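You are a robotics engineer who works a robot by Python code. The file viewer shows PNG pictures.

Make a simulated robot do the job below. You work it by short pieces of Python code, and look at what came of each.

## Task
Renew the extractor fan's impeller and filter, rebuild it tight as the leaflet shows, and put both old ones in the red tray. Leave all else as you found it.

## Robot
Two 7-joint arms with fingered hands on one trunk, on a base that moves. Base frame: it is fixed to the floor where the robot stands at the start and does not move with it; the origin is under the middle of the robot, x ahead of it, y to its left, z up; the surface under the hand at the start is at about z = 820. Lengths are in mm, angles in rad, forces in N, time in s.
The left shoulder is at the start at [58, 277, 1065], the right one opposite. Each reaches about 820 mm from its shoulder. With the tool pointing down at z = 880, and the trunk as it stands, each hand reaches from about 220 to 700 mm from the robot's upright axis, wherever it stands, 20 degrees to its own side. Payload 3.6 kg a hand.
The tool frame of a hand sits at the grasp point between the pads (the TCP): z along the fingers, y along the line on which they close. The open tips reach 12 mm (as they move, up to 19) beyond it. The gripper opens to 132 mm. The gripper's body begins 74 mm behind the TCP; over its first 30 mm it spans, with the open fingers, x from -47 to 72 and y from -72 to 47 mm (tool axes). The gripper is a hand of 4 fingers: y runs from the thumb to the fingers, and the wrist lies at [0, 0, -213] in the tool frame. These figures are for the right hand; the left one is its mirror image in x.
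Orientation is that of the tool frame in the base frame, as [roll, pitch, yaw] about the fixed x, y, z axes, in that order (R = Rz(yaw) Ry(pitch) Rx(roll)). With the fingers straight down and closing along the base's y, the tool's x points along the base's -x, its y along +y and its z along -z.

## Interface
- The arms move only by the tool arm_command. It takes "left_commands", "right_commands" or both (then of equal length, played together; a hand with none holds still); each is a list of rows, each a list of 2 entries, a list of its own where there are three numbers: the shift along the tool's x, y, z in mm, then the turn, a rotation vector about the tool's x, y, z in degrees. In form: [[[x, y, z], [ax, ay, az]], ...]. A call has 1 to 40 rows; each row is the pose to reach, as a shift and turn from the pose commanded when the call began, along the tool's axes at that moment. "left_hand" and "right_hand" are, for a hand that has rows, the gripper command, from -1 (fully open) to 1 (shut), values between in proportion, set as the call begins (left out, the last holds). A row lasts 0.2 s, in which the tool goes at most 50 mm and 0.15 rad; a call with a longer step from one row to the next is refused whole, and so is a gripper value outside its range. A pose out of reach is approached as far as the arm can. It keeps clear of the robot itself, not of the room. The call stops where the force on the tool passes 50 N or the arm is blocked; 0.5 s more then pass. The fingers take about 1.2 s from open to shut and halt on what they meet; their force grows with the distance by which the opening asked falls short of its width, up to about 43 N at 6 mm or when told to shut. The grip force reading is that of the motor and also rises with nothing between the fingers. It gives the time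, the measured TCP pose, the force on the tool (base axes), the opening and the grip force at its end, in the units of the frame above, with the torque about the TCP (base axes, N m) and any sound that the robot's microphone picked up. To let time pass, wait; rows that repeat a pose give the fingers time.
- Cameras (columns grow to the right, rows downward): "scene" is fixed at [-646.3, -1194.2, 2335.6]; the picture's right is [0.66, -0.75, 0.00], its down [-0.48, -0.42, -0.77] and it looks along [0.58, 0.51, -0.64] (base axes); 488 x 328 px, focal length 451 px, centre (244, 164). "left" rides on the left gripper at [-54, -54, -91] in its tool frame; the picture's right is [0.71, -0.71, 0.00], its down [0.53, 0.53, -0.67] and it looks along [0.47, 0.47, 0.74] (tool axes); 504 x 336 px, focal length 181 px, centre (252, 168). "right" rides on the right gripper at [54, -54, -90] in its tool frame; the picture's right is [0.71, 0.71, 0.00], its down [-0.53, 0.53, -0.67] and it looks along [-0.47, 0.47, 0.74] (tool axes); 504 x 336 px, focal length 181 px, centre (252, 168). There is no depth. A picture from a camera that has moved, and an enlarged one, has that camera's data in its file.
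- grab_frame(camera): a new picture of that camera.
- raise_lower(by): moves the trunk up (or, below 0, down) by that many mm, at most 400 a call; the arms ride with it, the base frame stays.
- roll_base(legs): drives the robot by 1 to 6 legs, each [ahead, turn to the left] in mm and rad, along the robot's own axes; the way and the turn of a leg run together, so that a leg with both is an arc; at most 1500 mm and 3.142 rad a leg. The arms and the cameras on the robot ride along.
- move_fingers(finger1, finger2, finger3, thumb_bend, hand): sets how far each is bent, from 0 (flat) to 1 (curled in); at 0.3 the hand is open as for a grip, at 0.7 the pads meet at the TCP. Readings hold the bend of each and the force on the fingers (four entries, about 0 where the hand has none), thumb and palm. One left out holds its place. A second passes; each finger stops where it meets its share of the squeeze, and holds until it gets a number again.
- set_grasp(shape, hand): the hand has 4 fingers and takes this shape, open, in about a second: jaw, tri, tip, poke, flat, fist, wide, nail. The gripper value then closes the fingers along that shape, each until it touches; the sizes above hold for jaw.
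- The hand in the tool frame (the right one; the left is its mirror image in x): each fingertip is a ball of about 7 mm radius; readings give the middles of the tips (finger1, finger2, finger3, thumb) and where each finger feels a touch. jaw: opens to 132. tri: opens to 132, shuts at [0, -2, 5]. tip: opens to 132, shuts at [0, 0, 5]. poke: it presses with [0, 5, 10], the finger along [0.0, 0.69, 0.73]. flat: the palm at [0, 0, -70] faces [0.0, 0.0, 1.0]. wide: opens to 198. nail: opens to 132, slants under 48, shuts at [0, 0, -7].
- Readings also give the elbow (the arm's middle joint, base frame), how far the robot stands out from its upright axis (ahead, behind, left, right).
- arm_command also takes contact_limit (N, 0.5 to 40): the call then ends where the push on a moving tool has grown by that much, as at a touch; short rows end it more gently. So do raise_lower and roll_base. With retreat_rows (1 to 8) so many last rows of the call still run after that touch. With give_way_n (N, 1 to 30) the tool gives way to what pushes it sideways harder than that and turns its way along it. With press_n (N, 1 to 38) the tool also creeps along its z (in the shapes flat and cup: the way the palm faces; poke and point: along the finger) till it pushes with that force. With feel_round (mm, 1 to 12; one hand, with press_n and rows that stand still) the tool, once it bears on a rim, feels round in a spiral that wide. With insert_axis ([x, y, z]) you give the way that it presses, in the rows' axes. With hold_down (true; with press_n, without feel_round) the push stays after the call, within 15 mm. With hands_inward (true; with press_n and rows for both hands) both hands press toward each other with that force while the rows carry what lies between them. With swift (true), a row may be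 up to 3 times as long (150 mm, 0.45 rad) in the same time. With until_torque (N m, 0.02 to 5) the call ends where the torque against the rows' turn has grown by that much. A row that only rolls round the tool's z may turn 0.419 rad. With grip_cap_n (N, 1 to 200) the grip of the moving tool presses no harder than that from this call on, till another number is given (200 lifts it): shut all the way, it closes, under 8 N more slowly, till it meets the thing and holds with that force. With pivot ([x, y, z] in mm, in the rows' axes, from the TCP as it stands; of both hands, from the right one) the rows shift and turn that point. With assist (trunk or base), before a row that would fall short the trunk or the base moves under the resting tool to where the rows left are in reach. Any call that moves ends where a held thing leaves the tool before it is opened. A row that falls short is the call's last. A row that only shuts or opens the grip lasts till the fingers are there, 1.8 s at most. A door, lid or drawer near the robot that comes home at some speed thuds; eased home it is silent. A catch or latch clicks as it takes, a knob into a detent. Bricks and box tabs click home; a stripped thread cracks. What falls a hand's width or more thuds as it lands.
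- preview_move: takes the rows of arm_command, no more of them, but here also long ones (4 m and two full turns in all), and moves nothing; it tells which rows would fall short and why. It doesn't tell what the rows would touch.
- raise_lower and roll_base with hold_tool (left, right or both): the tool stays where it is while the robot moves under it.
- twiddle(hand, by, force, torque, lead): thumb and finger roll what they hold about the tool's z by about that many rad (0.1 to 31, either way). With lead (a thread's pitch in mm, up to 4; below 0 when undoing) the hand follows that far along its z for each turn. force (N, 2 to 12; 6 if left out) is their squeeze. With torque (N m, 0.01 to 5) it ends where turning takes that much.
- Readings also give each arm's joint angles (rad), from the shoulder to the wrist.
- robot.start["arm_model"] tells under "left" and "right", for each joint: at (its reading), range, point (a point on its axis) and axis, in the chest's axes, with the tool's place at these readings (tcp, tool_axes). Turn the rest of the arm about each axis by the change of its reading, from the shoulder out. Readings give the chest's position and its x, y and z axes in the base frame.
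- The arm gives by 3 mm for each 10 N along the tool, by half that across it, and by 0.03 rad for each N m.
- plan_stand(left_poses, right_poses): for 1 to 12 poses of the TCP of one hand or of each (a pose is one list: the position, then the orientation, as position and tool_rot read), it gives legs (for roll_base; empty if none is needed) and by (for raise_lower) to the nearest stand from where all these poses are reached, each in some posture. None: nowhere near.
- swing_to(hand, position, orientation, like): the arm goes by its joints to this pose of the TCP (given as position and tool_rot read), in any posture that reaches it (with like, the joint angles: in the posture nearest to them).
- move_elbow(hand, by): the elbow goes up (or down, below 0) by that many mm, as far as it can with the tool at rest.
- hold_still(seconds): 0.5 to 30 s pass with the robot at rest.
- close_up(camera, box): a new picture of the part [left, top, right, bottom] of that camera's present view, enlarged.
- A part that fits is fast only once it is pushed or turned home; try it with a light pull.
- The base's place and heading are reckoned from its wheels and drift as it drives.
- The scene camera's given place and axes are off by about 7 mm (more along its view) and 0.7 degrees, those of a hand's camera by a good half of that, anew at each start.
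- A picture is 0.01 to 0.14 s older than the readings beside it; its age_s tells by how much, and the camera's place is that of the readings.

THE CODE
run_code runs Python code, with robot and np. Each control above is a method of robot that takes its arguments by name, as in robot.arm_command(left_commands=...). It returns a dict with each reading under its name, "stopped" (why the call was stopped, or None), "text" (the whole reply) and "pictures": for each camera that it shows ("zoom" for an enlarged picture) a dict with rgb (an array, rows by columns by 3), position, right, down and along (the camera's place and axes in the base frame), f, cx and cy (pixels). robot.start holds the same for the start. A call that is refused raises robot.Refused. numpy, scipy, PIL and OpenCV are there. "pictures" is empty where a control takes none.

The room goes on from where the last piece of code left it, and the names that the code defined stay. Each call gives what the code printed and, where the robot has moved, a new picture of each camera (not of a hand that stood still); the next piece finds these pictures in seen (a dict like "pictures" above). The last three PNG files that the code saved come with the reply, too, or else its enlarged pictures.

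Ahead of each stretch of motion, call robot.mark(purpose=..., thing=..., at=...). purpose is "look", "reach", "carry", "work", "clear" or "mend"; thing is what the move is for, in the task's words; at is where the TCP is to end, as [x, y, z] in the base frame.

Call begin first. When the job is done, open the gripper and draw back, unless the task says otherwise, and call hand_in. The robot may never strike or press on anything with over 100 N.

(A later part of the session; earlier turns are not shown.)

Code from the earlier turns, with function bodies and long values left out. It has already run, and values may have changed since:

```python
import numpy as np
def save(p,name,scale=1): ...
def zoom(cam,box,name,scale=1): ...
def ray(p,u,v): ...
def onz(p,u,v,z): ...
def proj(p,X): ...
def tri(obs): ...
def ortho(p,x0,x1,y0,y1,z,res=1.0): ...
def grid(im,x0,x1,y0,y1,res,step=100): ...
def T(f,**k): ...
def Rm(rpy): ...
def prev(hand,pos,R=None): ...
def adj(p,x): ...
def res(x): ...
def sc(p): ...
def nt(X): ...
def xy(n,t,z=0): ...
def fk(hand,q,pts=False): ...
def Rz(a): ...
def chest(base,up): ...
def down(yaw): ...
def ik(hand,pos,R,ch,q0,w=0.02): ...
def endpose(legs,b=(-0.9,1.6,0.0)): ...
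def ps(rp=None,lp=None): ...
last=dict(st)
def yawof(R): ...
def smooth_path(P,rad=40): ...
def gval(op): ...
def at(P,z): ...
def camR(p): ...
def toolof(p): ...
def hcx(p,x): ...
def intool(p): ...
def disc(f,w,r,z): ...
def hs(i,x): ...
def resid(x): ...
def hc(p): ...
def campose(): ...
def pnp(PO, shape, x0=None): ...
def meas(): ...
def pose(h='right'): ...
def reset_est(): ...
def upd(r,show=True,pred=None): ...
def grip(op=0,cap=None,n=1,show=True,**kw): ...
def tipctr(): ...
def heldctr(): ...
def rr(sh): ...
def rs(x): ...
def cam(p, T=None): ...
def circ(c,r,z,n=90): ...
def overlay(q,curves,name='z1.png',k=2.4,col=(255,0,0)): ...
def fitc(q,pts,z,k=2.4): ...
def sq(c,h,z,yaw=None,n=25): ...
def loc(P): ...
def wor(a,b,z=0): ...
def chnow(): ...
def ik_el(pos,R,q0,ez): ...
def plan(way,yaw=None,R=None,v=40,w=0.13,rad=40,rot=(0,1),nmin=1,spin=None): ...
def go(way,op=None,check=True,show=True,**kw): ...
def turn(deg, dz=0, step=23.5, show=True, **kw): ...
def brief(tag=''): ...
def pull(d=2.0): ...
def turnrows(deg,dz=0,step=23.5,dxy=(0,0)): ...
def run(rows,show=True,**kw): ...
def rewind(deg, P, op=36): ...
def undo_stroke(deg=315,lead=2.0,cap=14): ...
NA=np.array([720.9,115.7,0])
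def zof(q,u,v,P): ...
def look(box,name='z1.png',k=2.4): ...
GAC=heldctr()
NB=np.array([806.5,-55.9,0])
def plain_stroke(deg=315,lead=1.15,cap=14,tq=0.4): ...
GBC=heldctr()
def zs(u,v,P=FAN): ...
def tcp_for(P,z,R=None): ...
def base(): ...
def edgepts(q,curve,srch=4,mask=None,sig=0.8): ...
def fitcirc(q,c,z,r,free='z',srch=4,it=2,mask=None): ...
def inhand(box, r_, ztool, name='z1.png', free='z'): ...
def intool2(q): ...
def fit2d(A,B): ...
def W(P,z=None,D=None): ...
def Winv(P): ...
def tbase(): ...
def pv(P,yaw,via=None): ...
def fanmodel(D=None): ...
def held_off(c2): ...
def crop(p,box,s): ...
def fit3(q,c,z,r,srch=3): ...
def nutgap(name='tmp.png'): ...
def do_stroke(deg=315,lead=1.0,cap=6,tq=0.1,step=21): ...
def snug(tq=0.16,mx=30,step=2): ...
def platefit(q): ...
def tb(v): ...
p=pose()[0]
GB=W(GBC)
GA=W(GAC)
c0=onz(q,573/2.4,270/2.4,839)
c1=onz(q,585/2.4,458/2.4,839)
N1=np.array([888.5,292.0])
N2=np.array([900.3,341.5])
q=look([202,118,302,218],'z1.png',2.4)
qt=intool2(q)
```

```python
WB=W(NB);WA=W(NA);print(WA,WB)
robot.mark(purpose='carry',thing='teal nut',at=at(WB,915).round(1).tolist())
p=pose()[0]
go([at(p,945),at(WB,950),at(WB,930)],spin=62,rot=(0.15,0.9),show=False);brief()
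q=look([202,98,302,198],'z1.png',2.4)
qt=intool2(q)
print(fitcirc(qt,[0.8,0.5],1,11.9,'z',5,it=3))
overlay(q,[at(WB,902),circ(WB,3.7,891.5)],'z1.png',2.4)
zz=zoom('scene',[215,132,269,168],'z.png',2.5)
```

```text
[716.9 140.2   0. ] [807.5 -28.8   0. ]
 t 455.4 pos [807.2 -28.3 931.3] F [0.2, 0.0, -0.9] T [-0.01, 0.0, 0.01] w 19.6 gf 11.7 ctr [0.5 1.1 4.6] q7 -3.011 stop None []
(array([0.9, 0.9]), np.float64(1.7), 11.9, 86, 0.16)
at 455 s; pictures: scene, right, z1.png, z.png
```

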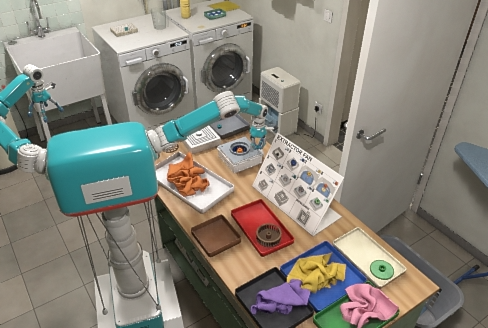

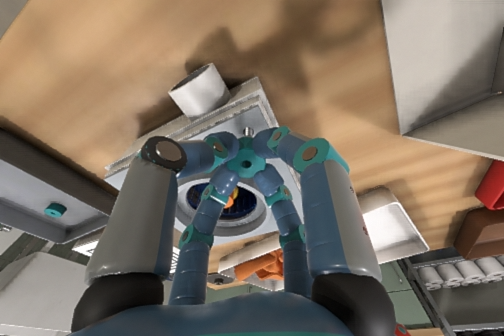

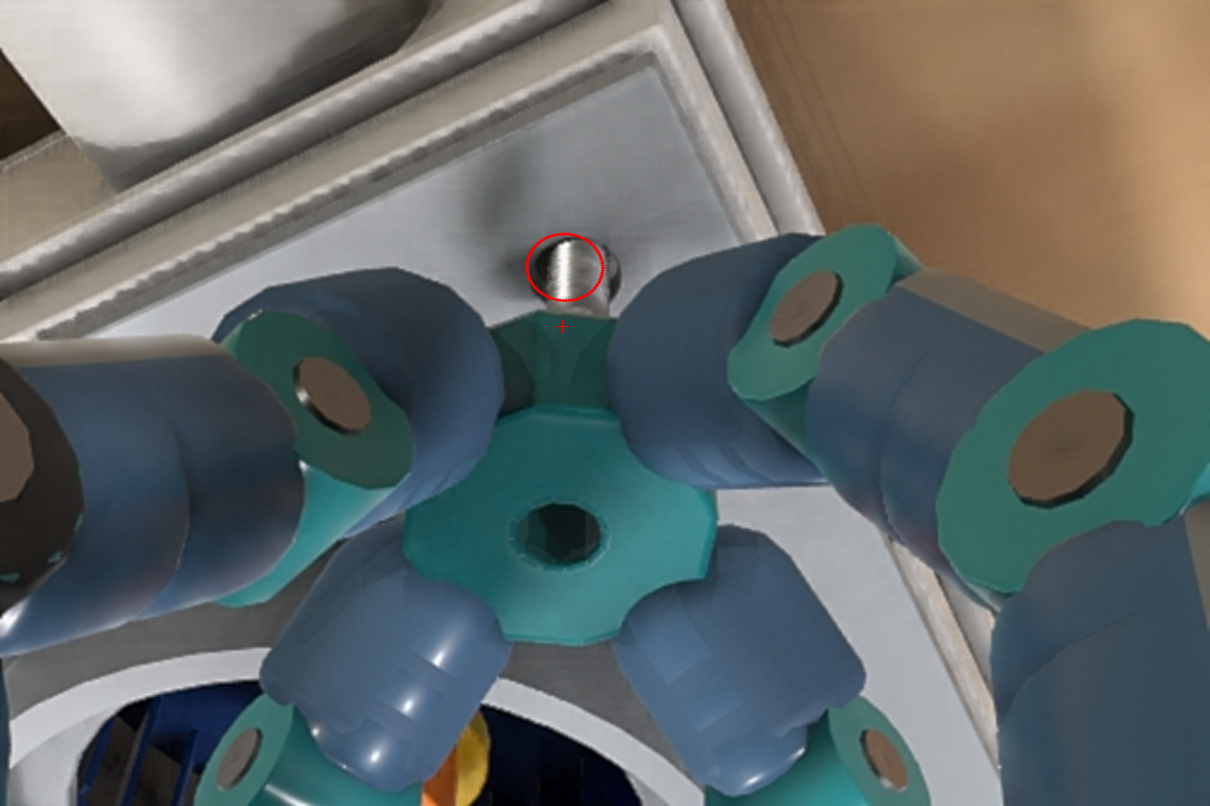

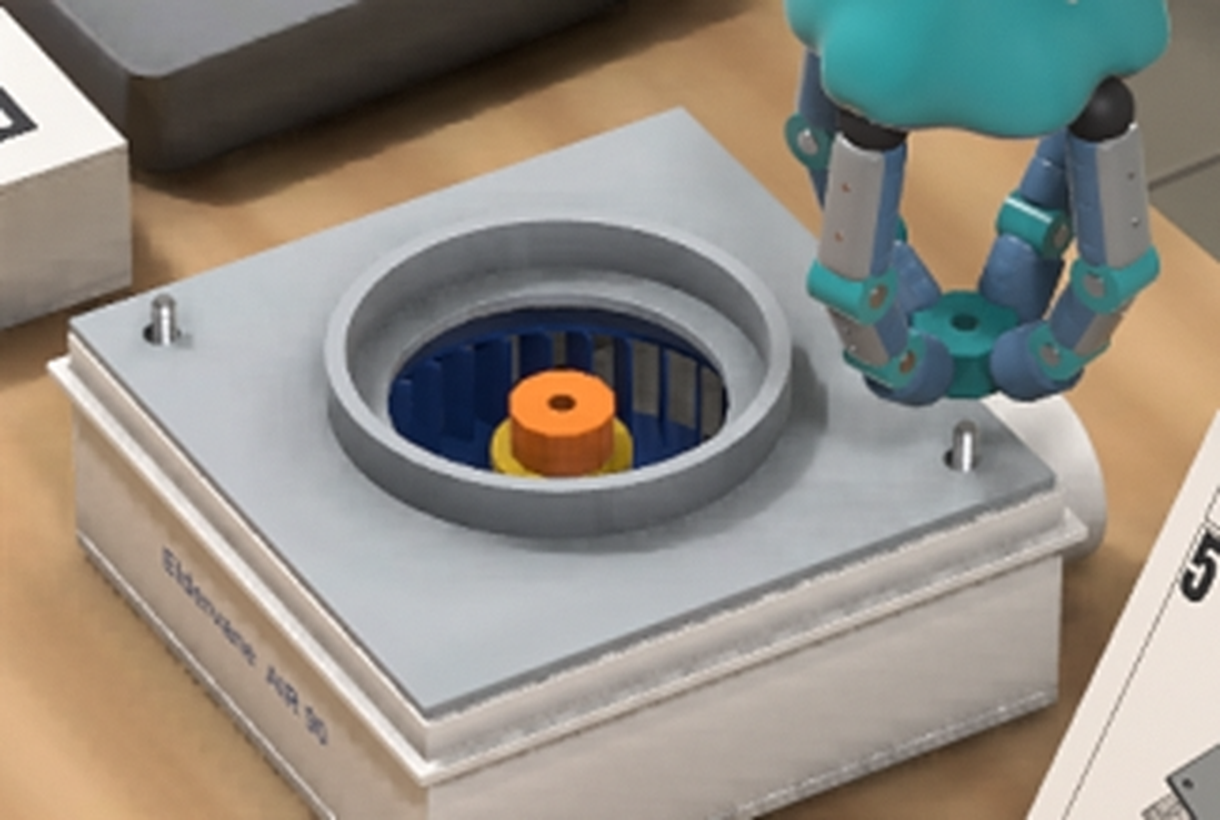

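```python
S=onz(q,577/2.4,266/2.4,891.5);print('stud hand',S)
pT=q['T'][0];print('tcp',pT,pose()[0])
for zt in (0.5,1.7):
    Nn=onz(q,558/2.4,535/2.4,pT[2]+zt);print('nut hole',Nn,'diff',(S-Nn)[:2])
s_=sc(zz)
a=onz(s_,965/2.5,322/2.5,pT[2]+1.2);b=onz(s_,966/2.5,424/2.5,902);print(a,b,b-a)
print('scene right',s_['right'],(b-a)@np.array(s_['right']))
z2=zoom('scene',[252,141,264,155],'z.png',2.5)
z3=zoom('right',[236,118,260,142],'z1.png',2.5)
```

```text
stud hand [806.9 -29.8 891.5]
tcp [807.2 -28.9 931.1] [807.4 -28.7 930.3]
nut hole [807.4 -28.9 931.6] diff [-0.5 -0.9]
nut hole [808.1 -29.7 932.8] diff [-1.3 -0.2]
[804.6 -55.1 932.3] [806.1 -55.  902. ] [  1.5   0.1 -30.3]
scene right [ 0.6 -0.8  0. ] 0.8442877750687878
at 455 s; pictures: z.png, z1.png
```

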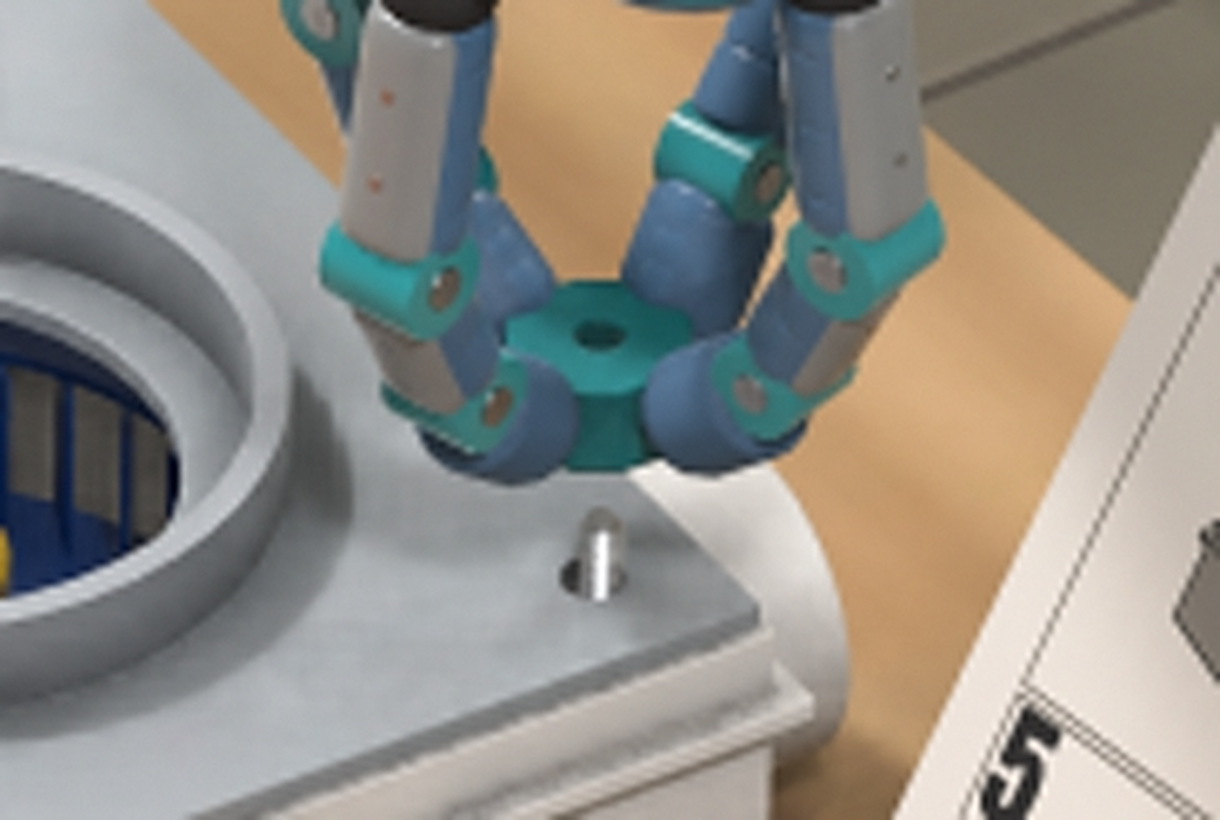

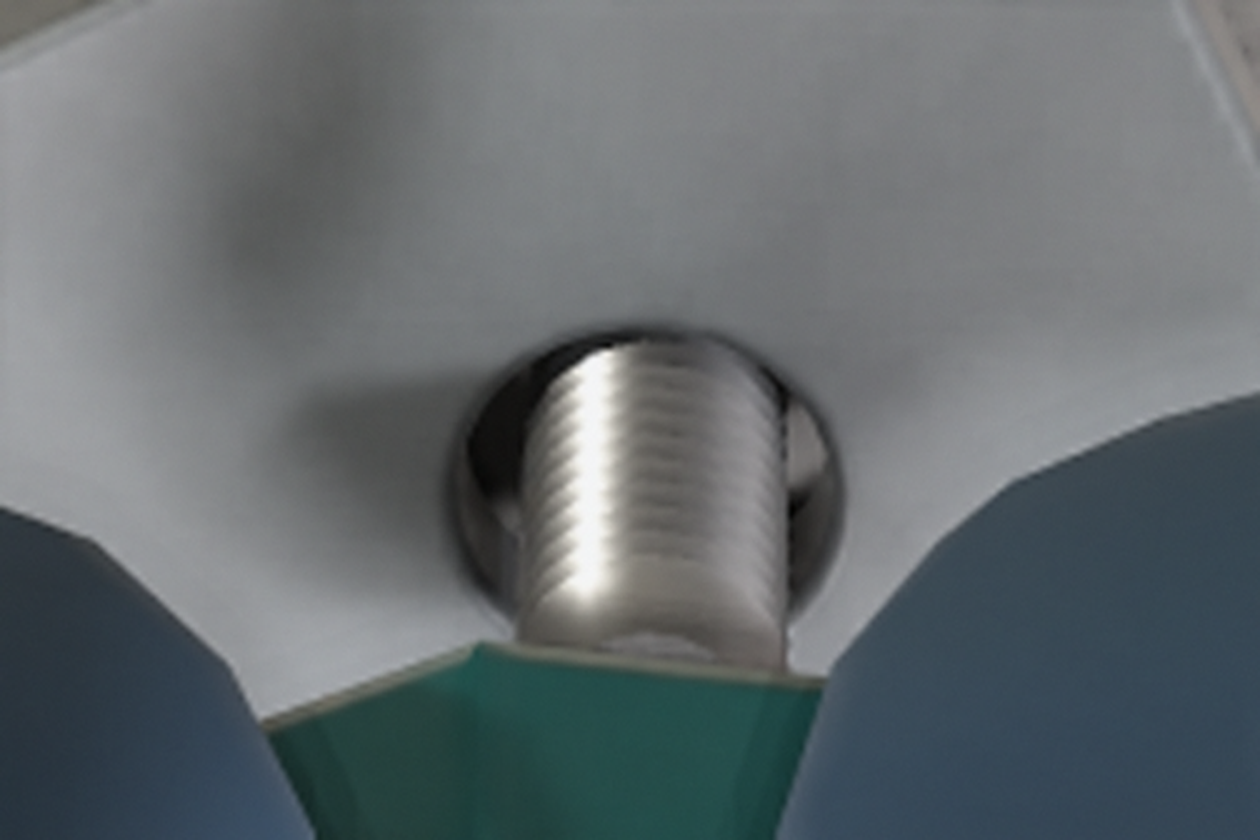

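```python
p=pose()[0];T=p+[-0.3,-1.2,0]
robot.mark(purpose='carry',thing='teal nut',at=at(T,909).round(1).tolist())
go([at(T,919),at(T,905)],v=6,rad=5,show=False,contact_limit=3);brief('contact')
zz=zoom('scene',[252,141,264,155],'z.png',2.5)
```

```text
contact t 457.4 pos [806.4 -30.1 908.5] F [1.2, 1.0, 2.3] T [0.0, 0.02, -0.03] w 19.8 gf 11.8 ctr [0.  1.1 4.9] q7 -3.021 stop stopped in row 7 (right hand): the force on the tool changed by as much as was asked; the commanded pose now lies on the row's line, as far along as the tool got []
at 457 s; pictures: scene, right, z.png
```

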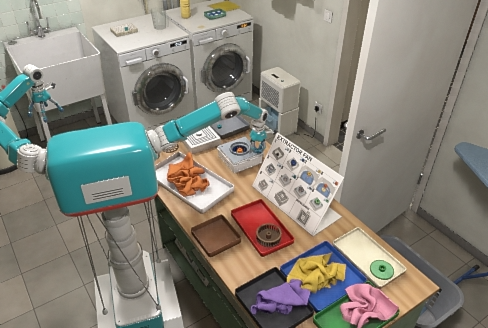

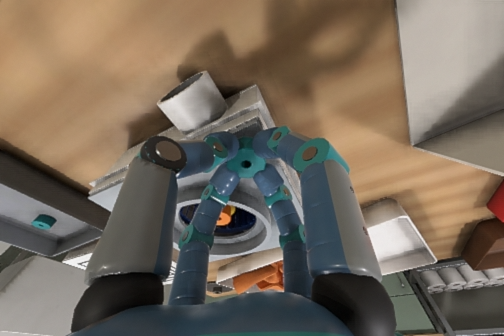

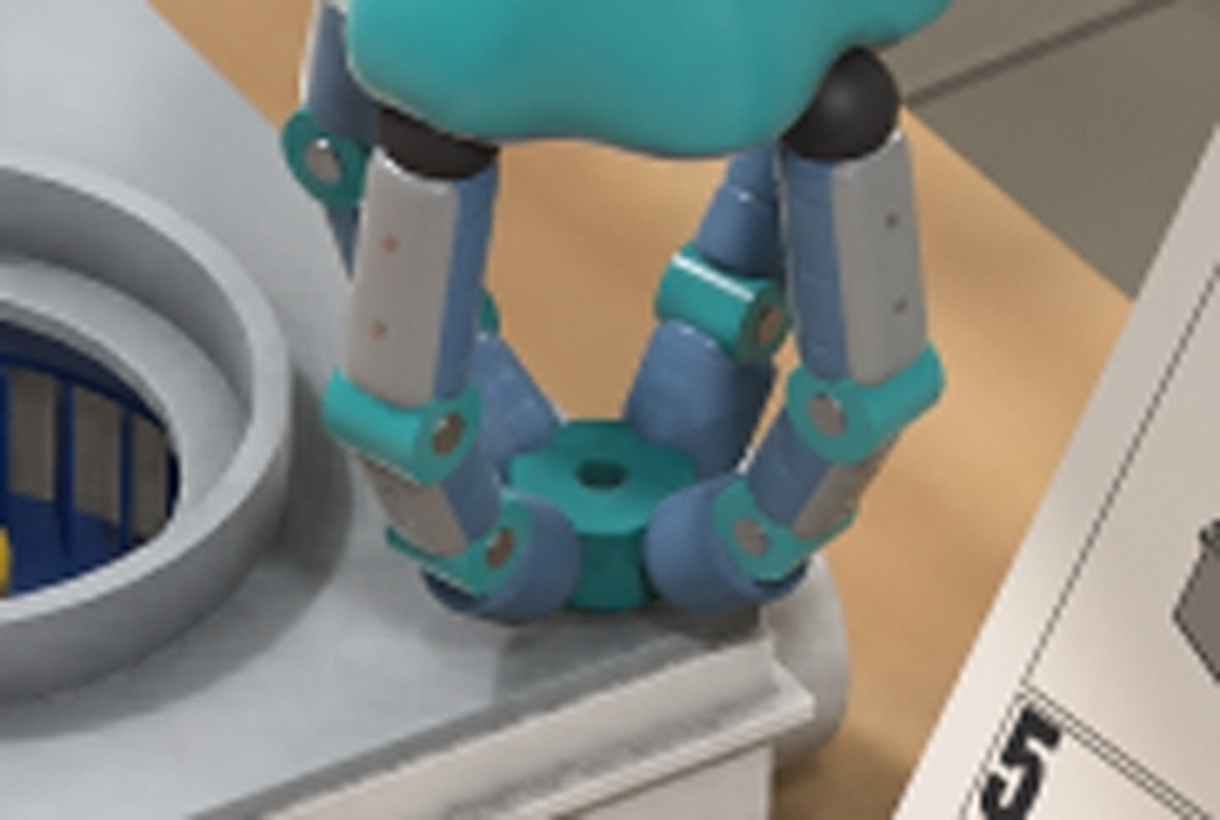

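```python
p=pose()[0]
robot.mark(purpose='work',thing='teal nut',at=at(p,904.5).round(1).tolist())
c_=tipctr()[0]
y0=yawof(meas()[1])
r=run(turnrows(-325,0,step=20),show=False,press_n=3,until_torque=0.15,pivot=[float(c_[0])*0.7,float(c_[1])*0.7,0]);brief('first turn %.0f'%((-np.degrees(yawof(meas()[1])-y0))%360))
print(r['text'])
zz=zoom('scene',[252,141,264,155],'z.png',2.5)
```

```text
first turn 325 t 461.4 pos [806.  -29.2 907.7] F [2.2, 0.1, 3.2] T [-0.06, 0.02, 0.04] w 19.9 gf 12.1 ctr [0.9 1.1 4.7] q7 2.388 stop None []
t: 461.4
left_position: [120.7, 767.0, 1115.7]
left_tool_rot: [-3.141, -0.001, -2.094]
left_contact_force: [-0.1, -0.5, -0.6]
left_torque: [0.02, 0.03, 0.03]
left_grip_width: 131.8
left_grip_force: 0.1
left_shape: jaw
left_bend: [0.3, 0.3, 0.3, 0.3]
left_finger forces: [0.0, 0.0, 0.1, 0.0, 0.1, 0.1]
left_fingertips: [[-73.5, -0.6, 4.4], [0.6, 72.9, 5.2], [73.2, 0.9, 4.7], [0.2, -73.4, 5.3]]
left_joint angles: [1.52, 0.953, -0.878, 1.573, -1.44, 1.974, -0.588]
left_elbow: [-139.4, 722.5, 1212.9]
right_position: [806.0, -29.2, 907.7]
right_tool_rot: [-3.138, -0.006, -0.928]
right_contact_force: [2.2, 0.1, 3.2]
right_torque: [-0.06, 0.02, 0.04]
right_grip_width: 19.9
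right_grip_force: 12.1
right_shape: jaw
right_bend: [0.65, 0.65, 0.65, 0.64]
right_finger forces: [11.4, 10.4, 12.0, 0.1, 11.4, 0.0]
right_fingertips: [[16.5, -0.5, 5.0], [0.0, 16.2, 4.8], [-14.7, 0.0, 5.0], [-0.1, -14.0, 4.0]]
right_touch: [[11.7, 0.1, 4.6], [-0.3, 11.8, 4.8], [-10.5, -0.1, 4.3], [0.2, -12.5, 3.8]]
right_joint angles: [-0.164, 2.211, -1.117, 1.464, 2.882, -0.761, 2.388]
right_elbow: [586.6, 1.7, 1309.9]
right joints allow a turn about the tool's z of: [0.524, -5.76]
trunk travel left (down, up): [-424.0, 251.0]
robot x, y, heading: [86.0, 231.6, 1.05]
stands out: [562.0, 261.0, 514.0, 854.0]
chest position: [90.1, 237.7, 1147.9]
chest axes: [[0.5002, 0.8654, -0.0296], [-0.8658, 0.5004, 0.0], [0.0148, 0.0256, 0.9996]]
stops so far: 1
at 461 s; pictures: scene, right, z.png
```

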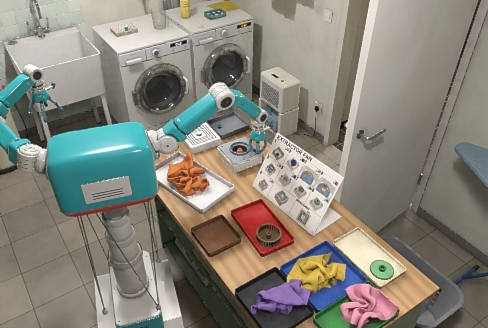

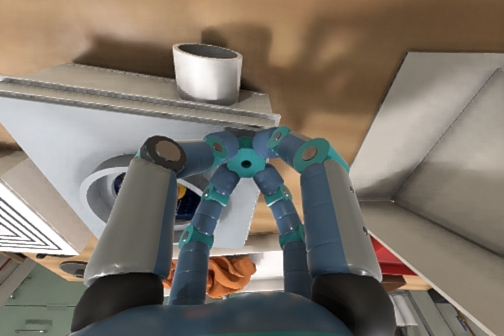

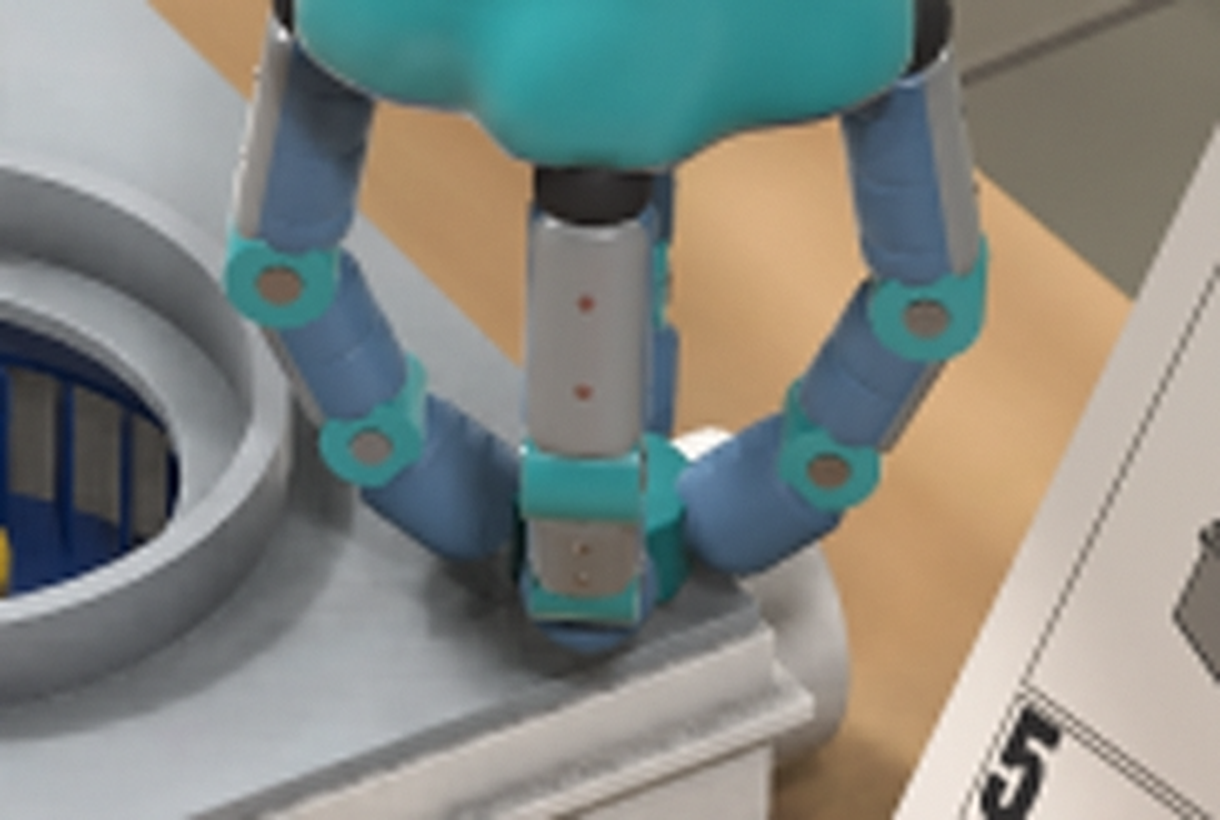

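```python
fz=pull(2.5)
```

```text
pull t 462.3 pos [806.1 -29.2 908.1] F [1.5, 1.0, -3.0] T [0.0, 0.03, 0.01] w 19.9 gf 11.9 ctr [0.9 1.1 4.7] q7 2.416 stop None []
at 462 s; pictures: scene
```

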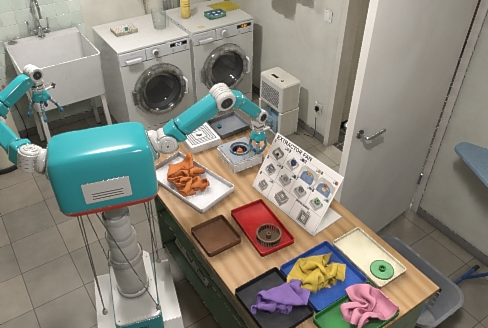

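```python
PB=np.array([806.9,-29.4])
robot.mark(purpose='work',thing='teal nut',at=at(PB,905).round(1).tolist())
zn=907.8;tot=325
for i in range(4):
    q7=last['right_joint angles'][6]
    d=min(315,np.degrees(q7+2.8))
    rewind(d,at(PB,zn),op=36)
    t_=do_stroke(d);tot+=t_
    zn=max(zn-0.85,905.5)
    if last.get('stopped'): break
print('total',tot)
zz=zoom('scene',[215,132,269,168],'z.png',2.5)
```

```text
stroke 299 t 471.0 pos [807.  -30.4 906.2] F [-0.6, -0.6, -0.6] T [0.02, 0.02, 0.04] w 19.5 gf 5.9 ctr [0.4 0.8 5. ] q7 2.505 stop None []
stroke 304 t 479.7 pos [807.5 -29.5 906. ] F [0.8, -0.8, 0.3] T [0.0, 0.0, 0.05] w 18.4 gf 6.0 ctr [0.6 0.  5.8] q7 2.51 stop None []
stroke 305 t 489.1 pos [806.7 -28.4 904.9] F [-1.4, -1.4, -0.3] T [0.0, 0.02, 0.03] w 19.9 gf 4.6 ctr [ 0.5 -0.5  5. ] q7 2.517 stop None []
stroke 279 t 498.1 pos [806.6 -30.1 904.4] F [0.2, -0.2, 0.3] T [0.02, -0.01, -0.1] w 19.7 gf 5.6 ctr [1.2 0.2 4.7] q7 2.086 stop stopped in row 18 (right hand): the torque grew by the amount asked; the commanded pose is now the measured one []
total 1511.4201666858169
at 498 s; pictures: scene, right, z.png
```

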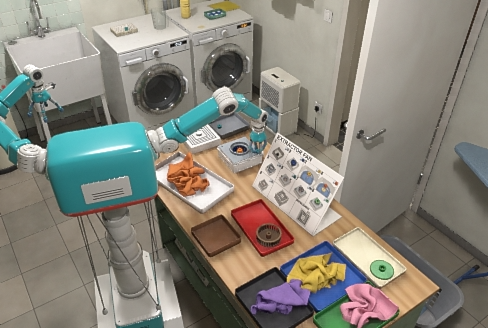

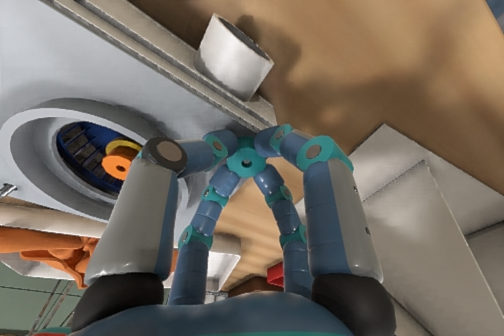

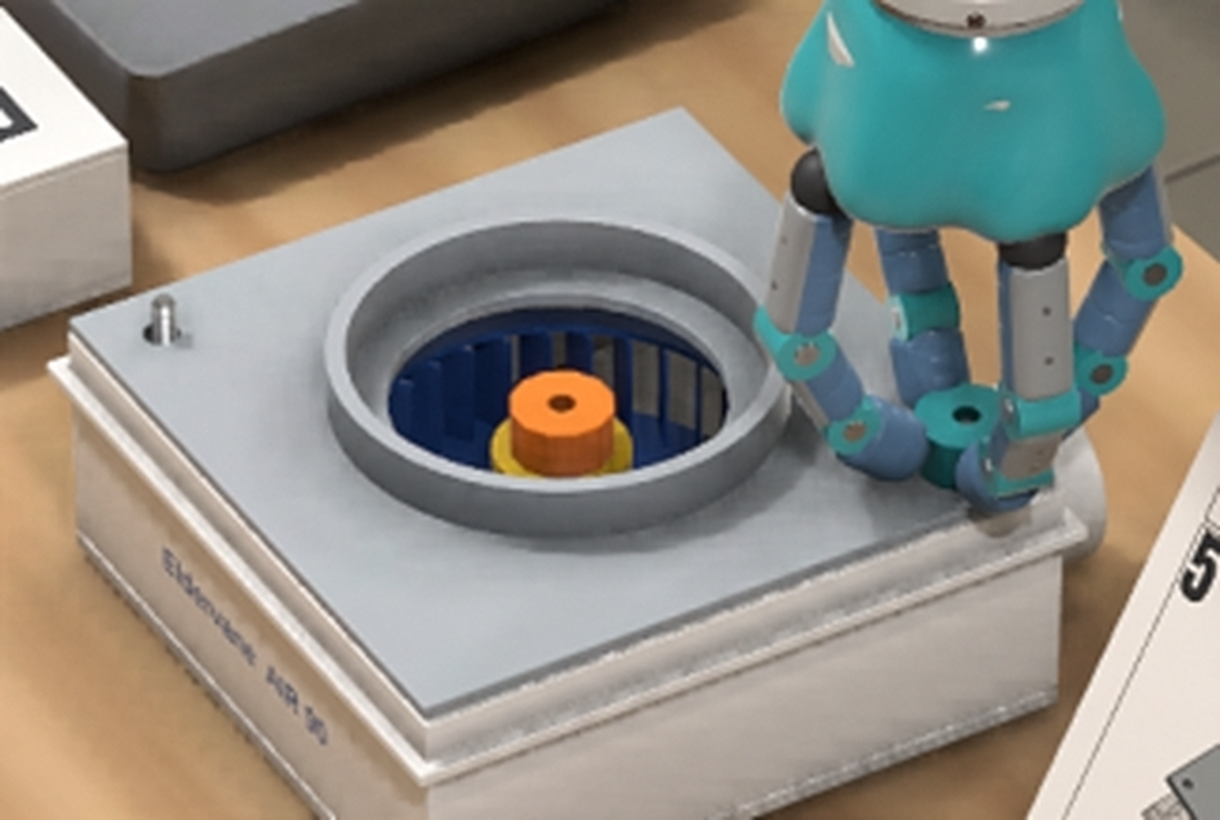

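```python
grip(0,cap=12,n=2,show=False);brief('firm')
snug(0.18,mx=40)
print(last['text'])
```

```text
firm t 498.6 pos [806.6 -30.1 904.1] F [0.2, 1.0, 0.0] T [-0.01, 0.01, -0.08] w 19.7 gf 12.1 ctr [0.8 0.2 4.6] q7 2.087 stop None []
snug 6.0 t 500.0 pos [806.7 -30.  904. ] F [1.3, 0.2, 1.6] T [-0.02, 0.04, 0.16] w 20.2 gf 11.9 ctr [0.8 0.2 4.6] q7 2.189 stop stopped in row 5 (right hand): the torque grew by the amount asked; the commanded pose is now the measured one []
t: 500.0
left_position: [122.5, 766.6, 1114.6]
left_tool_rot: [3.142, -0.002, -2.094]
left_contact_force: [-0.6, 0.5, 0.3]
left_torque: [-0.02, -0.01, 0.0]
left_grip_width: 131.8
left_grip_force: 0.1
left_shape: jaw
left_bend: [0.3, 0.3, 0.3, 0.3]
left_finger forces: [0.0, 0.1, 0.0, 0.0, 0.0, 0.1]
left_fingertips: [[-73.5, -0.6, 4.4], [0.6, 72.9, 5.2], [73.2, 0.9, 4.7], [0.2, -73.4, 5.3]]
left_joint angles: [1.52, 0.953, -0.878, 1.573, -1.442, 1.972, -0.586]
left_elbow: [-139.0, 721.1, 1213.5]
right_position: [806.7, -30.0, 904.0]
right_tool_rot: [-3.137, -0.006, -0.58]
right_contact_force: [1.3, 0.2, 1.6]
right_torque: [-0.02, 0.04, 0.16]
right_grip_width: 20.2
right_grip_force: 11.9
right_shape: jaw
right_bend: [0.65, 0.65, 0.65, 0.64]
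right_finger forces: [11.3, 11.5, 10.5, 0.0, 12.1, 0.0]
right_fingertips: [[16.2, 0.8, 4.8], [-0.7, 16.5, 5.1], [-14.5, -0.5, 4.0], [0.3, -16.2, 4.7]]
right_touch: [[13.4, 1.2, 5.1], [-1.1, 11.8, 4.2], [-10.9, -1.4, 3.6], [0.9, -12.4, 5.4]]
right_joint angles: [0.234, 2.171, -1.368, 1.475, 2.634, -0.796, 2.189]
right_elbow: [581.6, -24.0, 1303.9]
right joints allow a turn about the tool's z of: [0.873, -5.411]
trunk travel left (down, up): [-424.0, 252.0]
robot x, y, heading: [86.0, 231.6, 1.05]
stands out: [562.0, 260.0, 514.0, 836.0]
chest position: [90.1, 237.7, 1147.5]
chest axes: [[0.5002, 0.8654, -0.0297], [-0.8658, 0.5004, 0.0], [0.0149, 0.0257, 0.9996]]
stops so far: 1
stopped in row 5 (right hand): the torque grew by the amount asked; the commanded pose is now the measured one
at 500 s; pictures: scene, right
```

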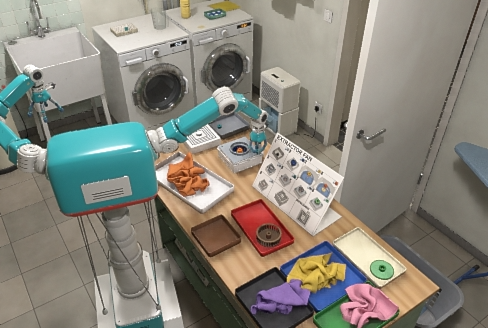

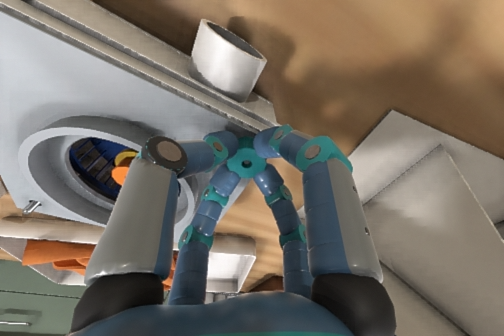

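```python
snug(0.06,mx=12,step=1)
q=look([202,118,302,218],'z1.png',2.4)
```

```text
snug 1.3 t 501.1 pos [806.6 -29.9 904. ] F [1.4, 0.5, 1.3] T [0.01, 0.0, 0.2] w 20.2 gf 11.9 ctr [0.8 0.2 4.7] q7 2.213 stop stopped in row 3 (right hand): the torque grew by the amount asked; the commanded pose is now the measured one []
at 501 s; pictures: scene, z1.png
```

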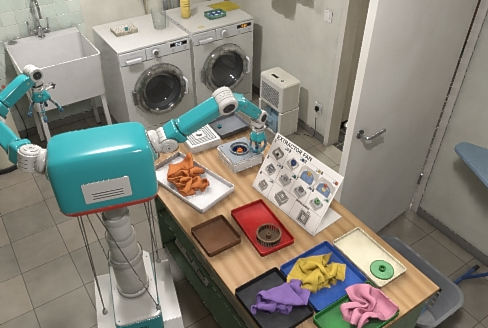

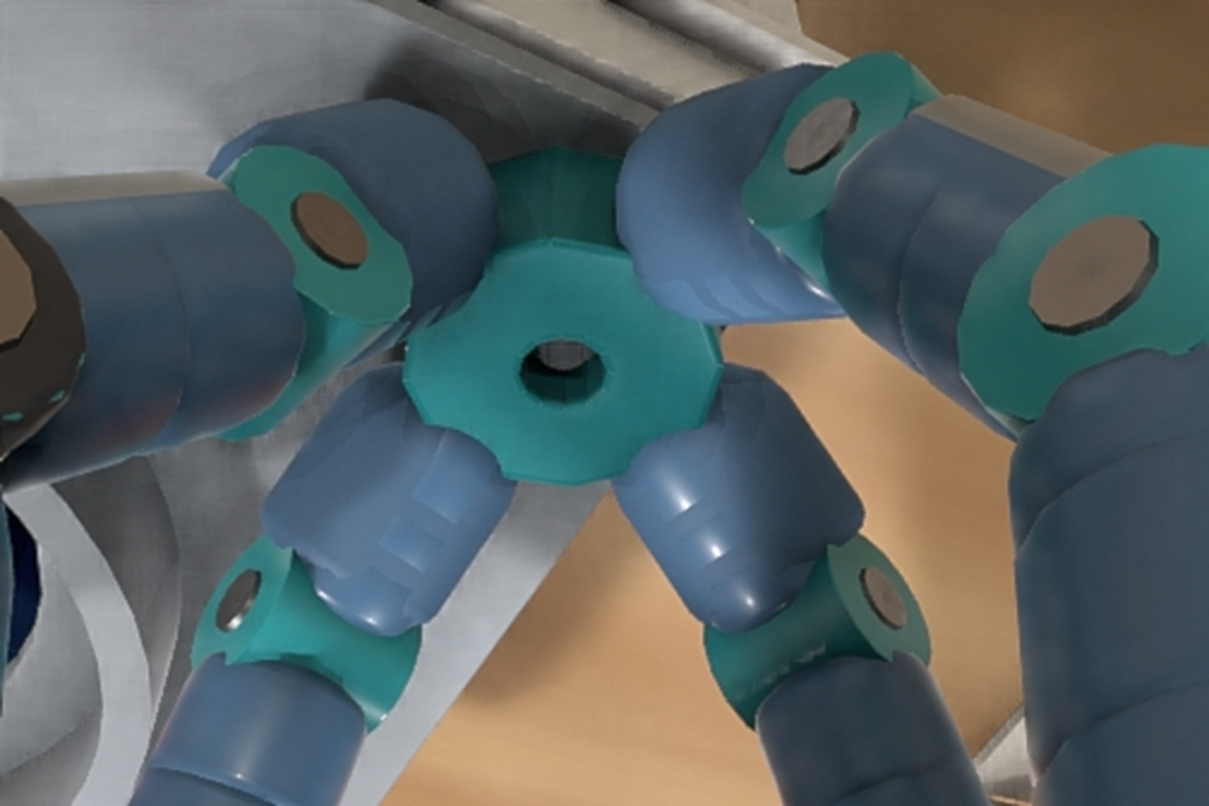

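```python
robot.mark(purpose='clear',thing='teal nut',at=at(PB,935).round(1).tolist())
run([[[0,0,-0.5],[0,0,0]]]*2,show=False,right_hand=gval(38));brief('released')
robot.mark(purpose='reach',thing='teal nut',at=at(N2,840).round(1).tolist())
p=pose()[0]
go([at(p,950),at(N2,945),at(N2,868)],spin=157,rot=(0.06,0.97),w=0.145,show=False);brief()
q=look([202,88,302,188],'z1.png',2.4)
print(fitcirc(q,N2,840.5,11.9,'z',10,it=3)); print(fitcirc(q,N2,840.5,11.9,'r',10,it=3))
overlay(q,[circ(N2,11.9,840.5)],'z1.png',2.4)
zz=zoom('scene',[215,132,269,168],'z.png',2.5)
```

```text
released t 502.5 pos [807.5 -28.4 904.5] F [0.5, -0.6, -0.7] T [0.0, 0.0, 0.02] w 38.8 gf 0.0 ctr [0.3 0.2 5. ] q7 2.222 stop None []
 t 507.7 pos [900.3 341.5 868.7] F [-0.3, 0.0, 0.0] T [0.0, -0.01, 0.0] w 39.1 gf 0.1 ctr [1.  0.2 4.9] q7 0.099 stop None []
(array([898.4, 342.7]), np.float64(842.92), 11.9, 118, 0.14)
(array([899.9, 342.3]), 840.5, np.float64(12.15), 118, 0.14)
at 508 s; pictures: scene, right, z1.png, z.png
```

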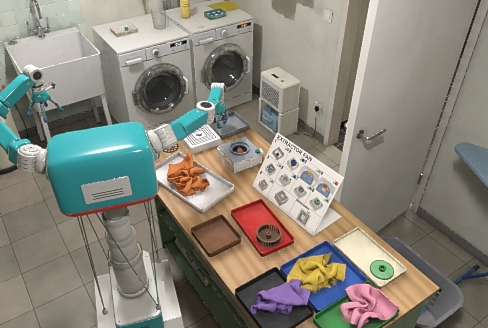

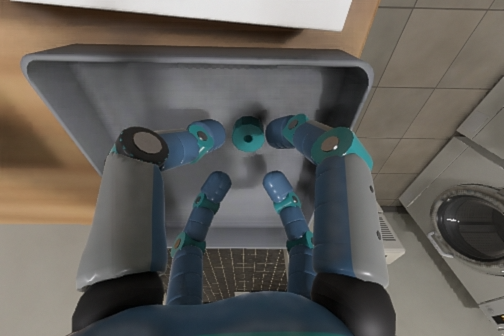

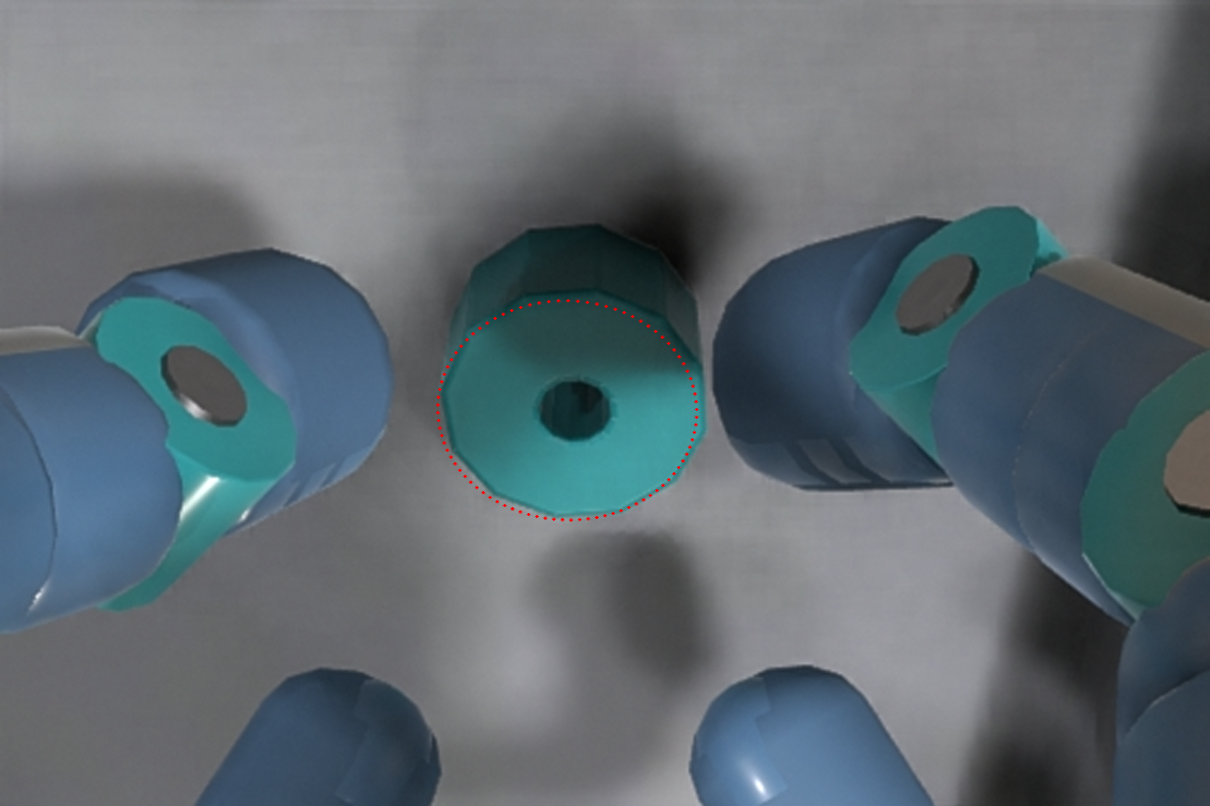

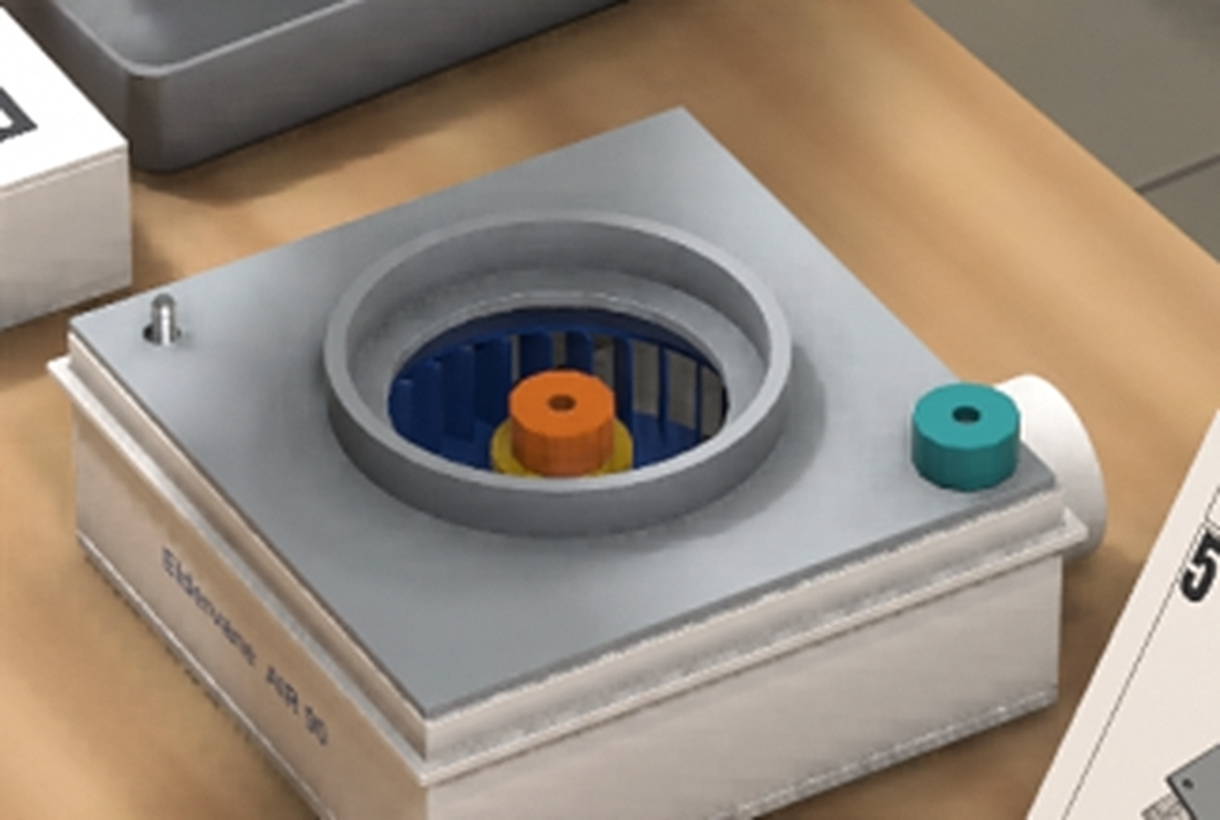

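```python
N2=np.array([899.7,342.2])
go([tcp_for(N2,839.8)],v=15,show=False,contact_limit=5);brief('down')
grip(0,cap=12,n=3,show=False);brief('grip')
if 17<last['right_grip_width']<25:
    robot.mark(purpose='carry',thing='teal nut',at=at(WA,915).round(1).tolist())
    p=pose()[0]
    go([at(p,955),at(WA,955),at(WA,932)],spin=150,rot=(0.08,0.97),w=0.145,show=False);brief()
    q=look([202,98,302,198],'z1.png',2.4)
    qt=intool2(q)
    print(fitcirc(qt,[0.8,0.5],1,11.9,'z',5,it=3))
    overlay(q,[at(WA,902),circ(WA,3.1,891.5)],'z1.png',2.4)
    zz=zoom('scene',[215,132,269,168],'z.png',2.5)
```

```text
down t 509.3 pos [899.  340.5 840.6] F [0.2, 0.7, 0.4] T [0.0, -0.03, 0.01] w 39.1 gf 0.1 ctr [1.  0.2 4.9] q7 0.072 stop None []
grip t 510.9 pos [899.  340.4 840.5] F [0.1, 0.2, -0.7] T [-0.01, 0.02, 0.02] w 19.3 gf 8.7 ctr [1.7 0.5 4.8] q7 0.072 stop None []
 t 516.0 pos [717.5 139.1 930.1] F [0.3, 0.5, 0.3] T [0.03, 0.0, -0.04] w 19.2 gf 8.4 ctr [1.1 0.5 5.1] q7 -2.231 stop None []
(array([1.9, 0.8]), np.float64(1.96), 11.9, 84, 0.12)
at 516 s; pictures: scene, right, z1.png, z.png
```

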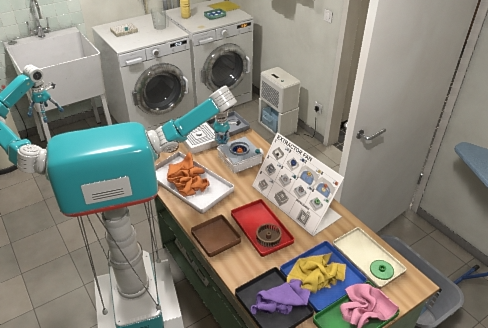

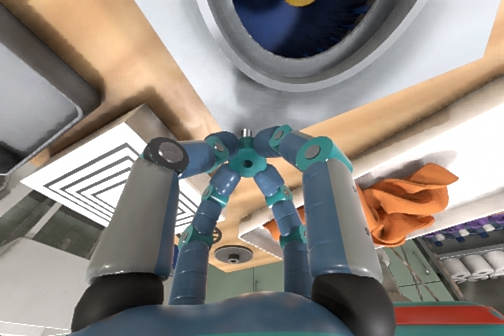

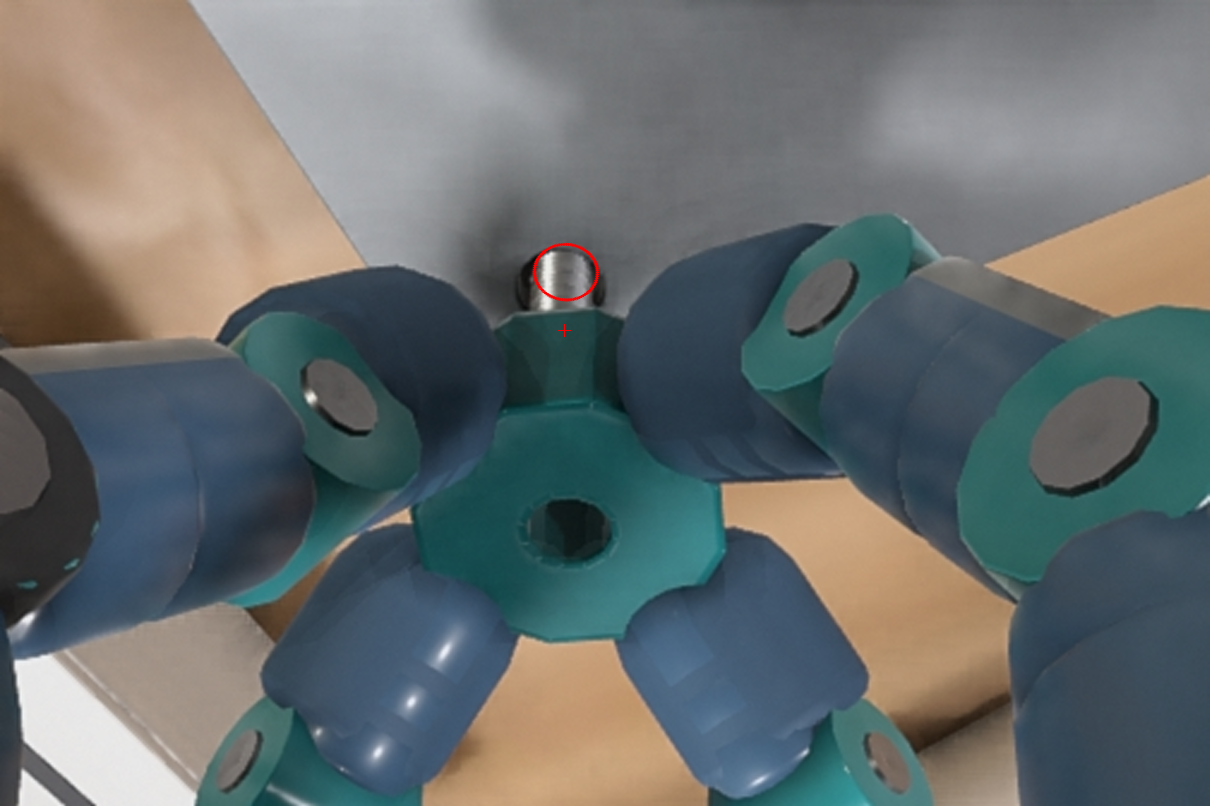

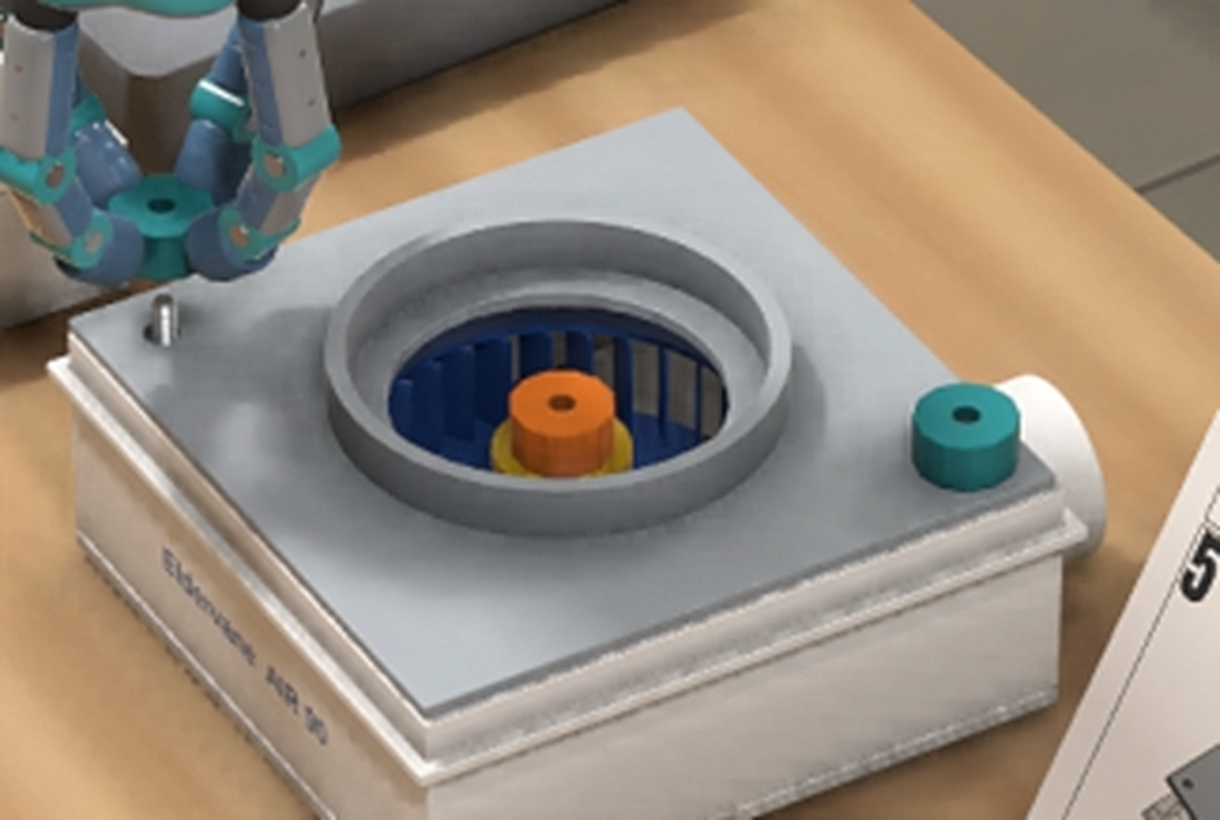

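```python
S=onz(q,562/2.4,275/2.4,891.5);print('stud hand',S)
pT=q['T'][0];print('tcp',pT,pose()[0])
Nn=onz(q,568/2.4,532/2.4,pT[2]+1.2);d1=(S-Nn);print('nut hole',Nn,'diff',d1[:2])
r1=np.array(q['right'])[:2];r1/=np.linalg.norm(r1)
s_=sc(zz)
a=onz(s_,161/2.5,204/2.5,pT[2]+1.2);b=onz(s_,163/2.5,300/2.5,902);print(a,b,b-a)
v_=(b-np.array(s_['position']))[:2];r2=np.array([v_[1],-v_[0]])/np.linalg.norm(v_)
off=np.linalg.solve(np.array([r1,r2]),[d1[:2]@r1,(b-a)[:2]@r2]);print(r1,r2,off)
```

```text
stud hand [716.9 140.7 891.5]
tcp [717.  139.8 931.4] [717.  139.9 931.5]
nut hole [717.3 138.6 932.6] diff [-0.4  2. ]
[718.6 113.1 932.6] [721.2 116.1 902. ] [  2.6   2.9 -30.6]
[-0.7 -0.7] [ 0.7 -0.7] [0.6 1.1]
at 516 s; pictures: none, as the robot has not moved
```

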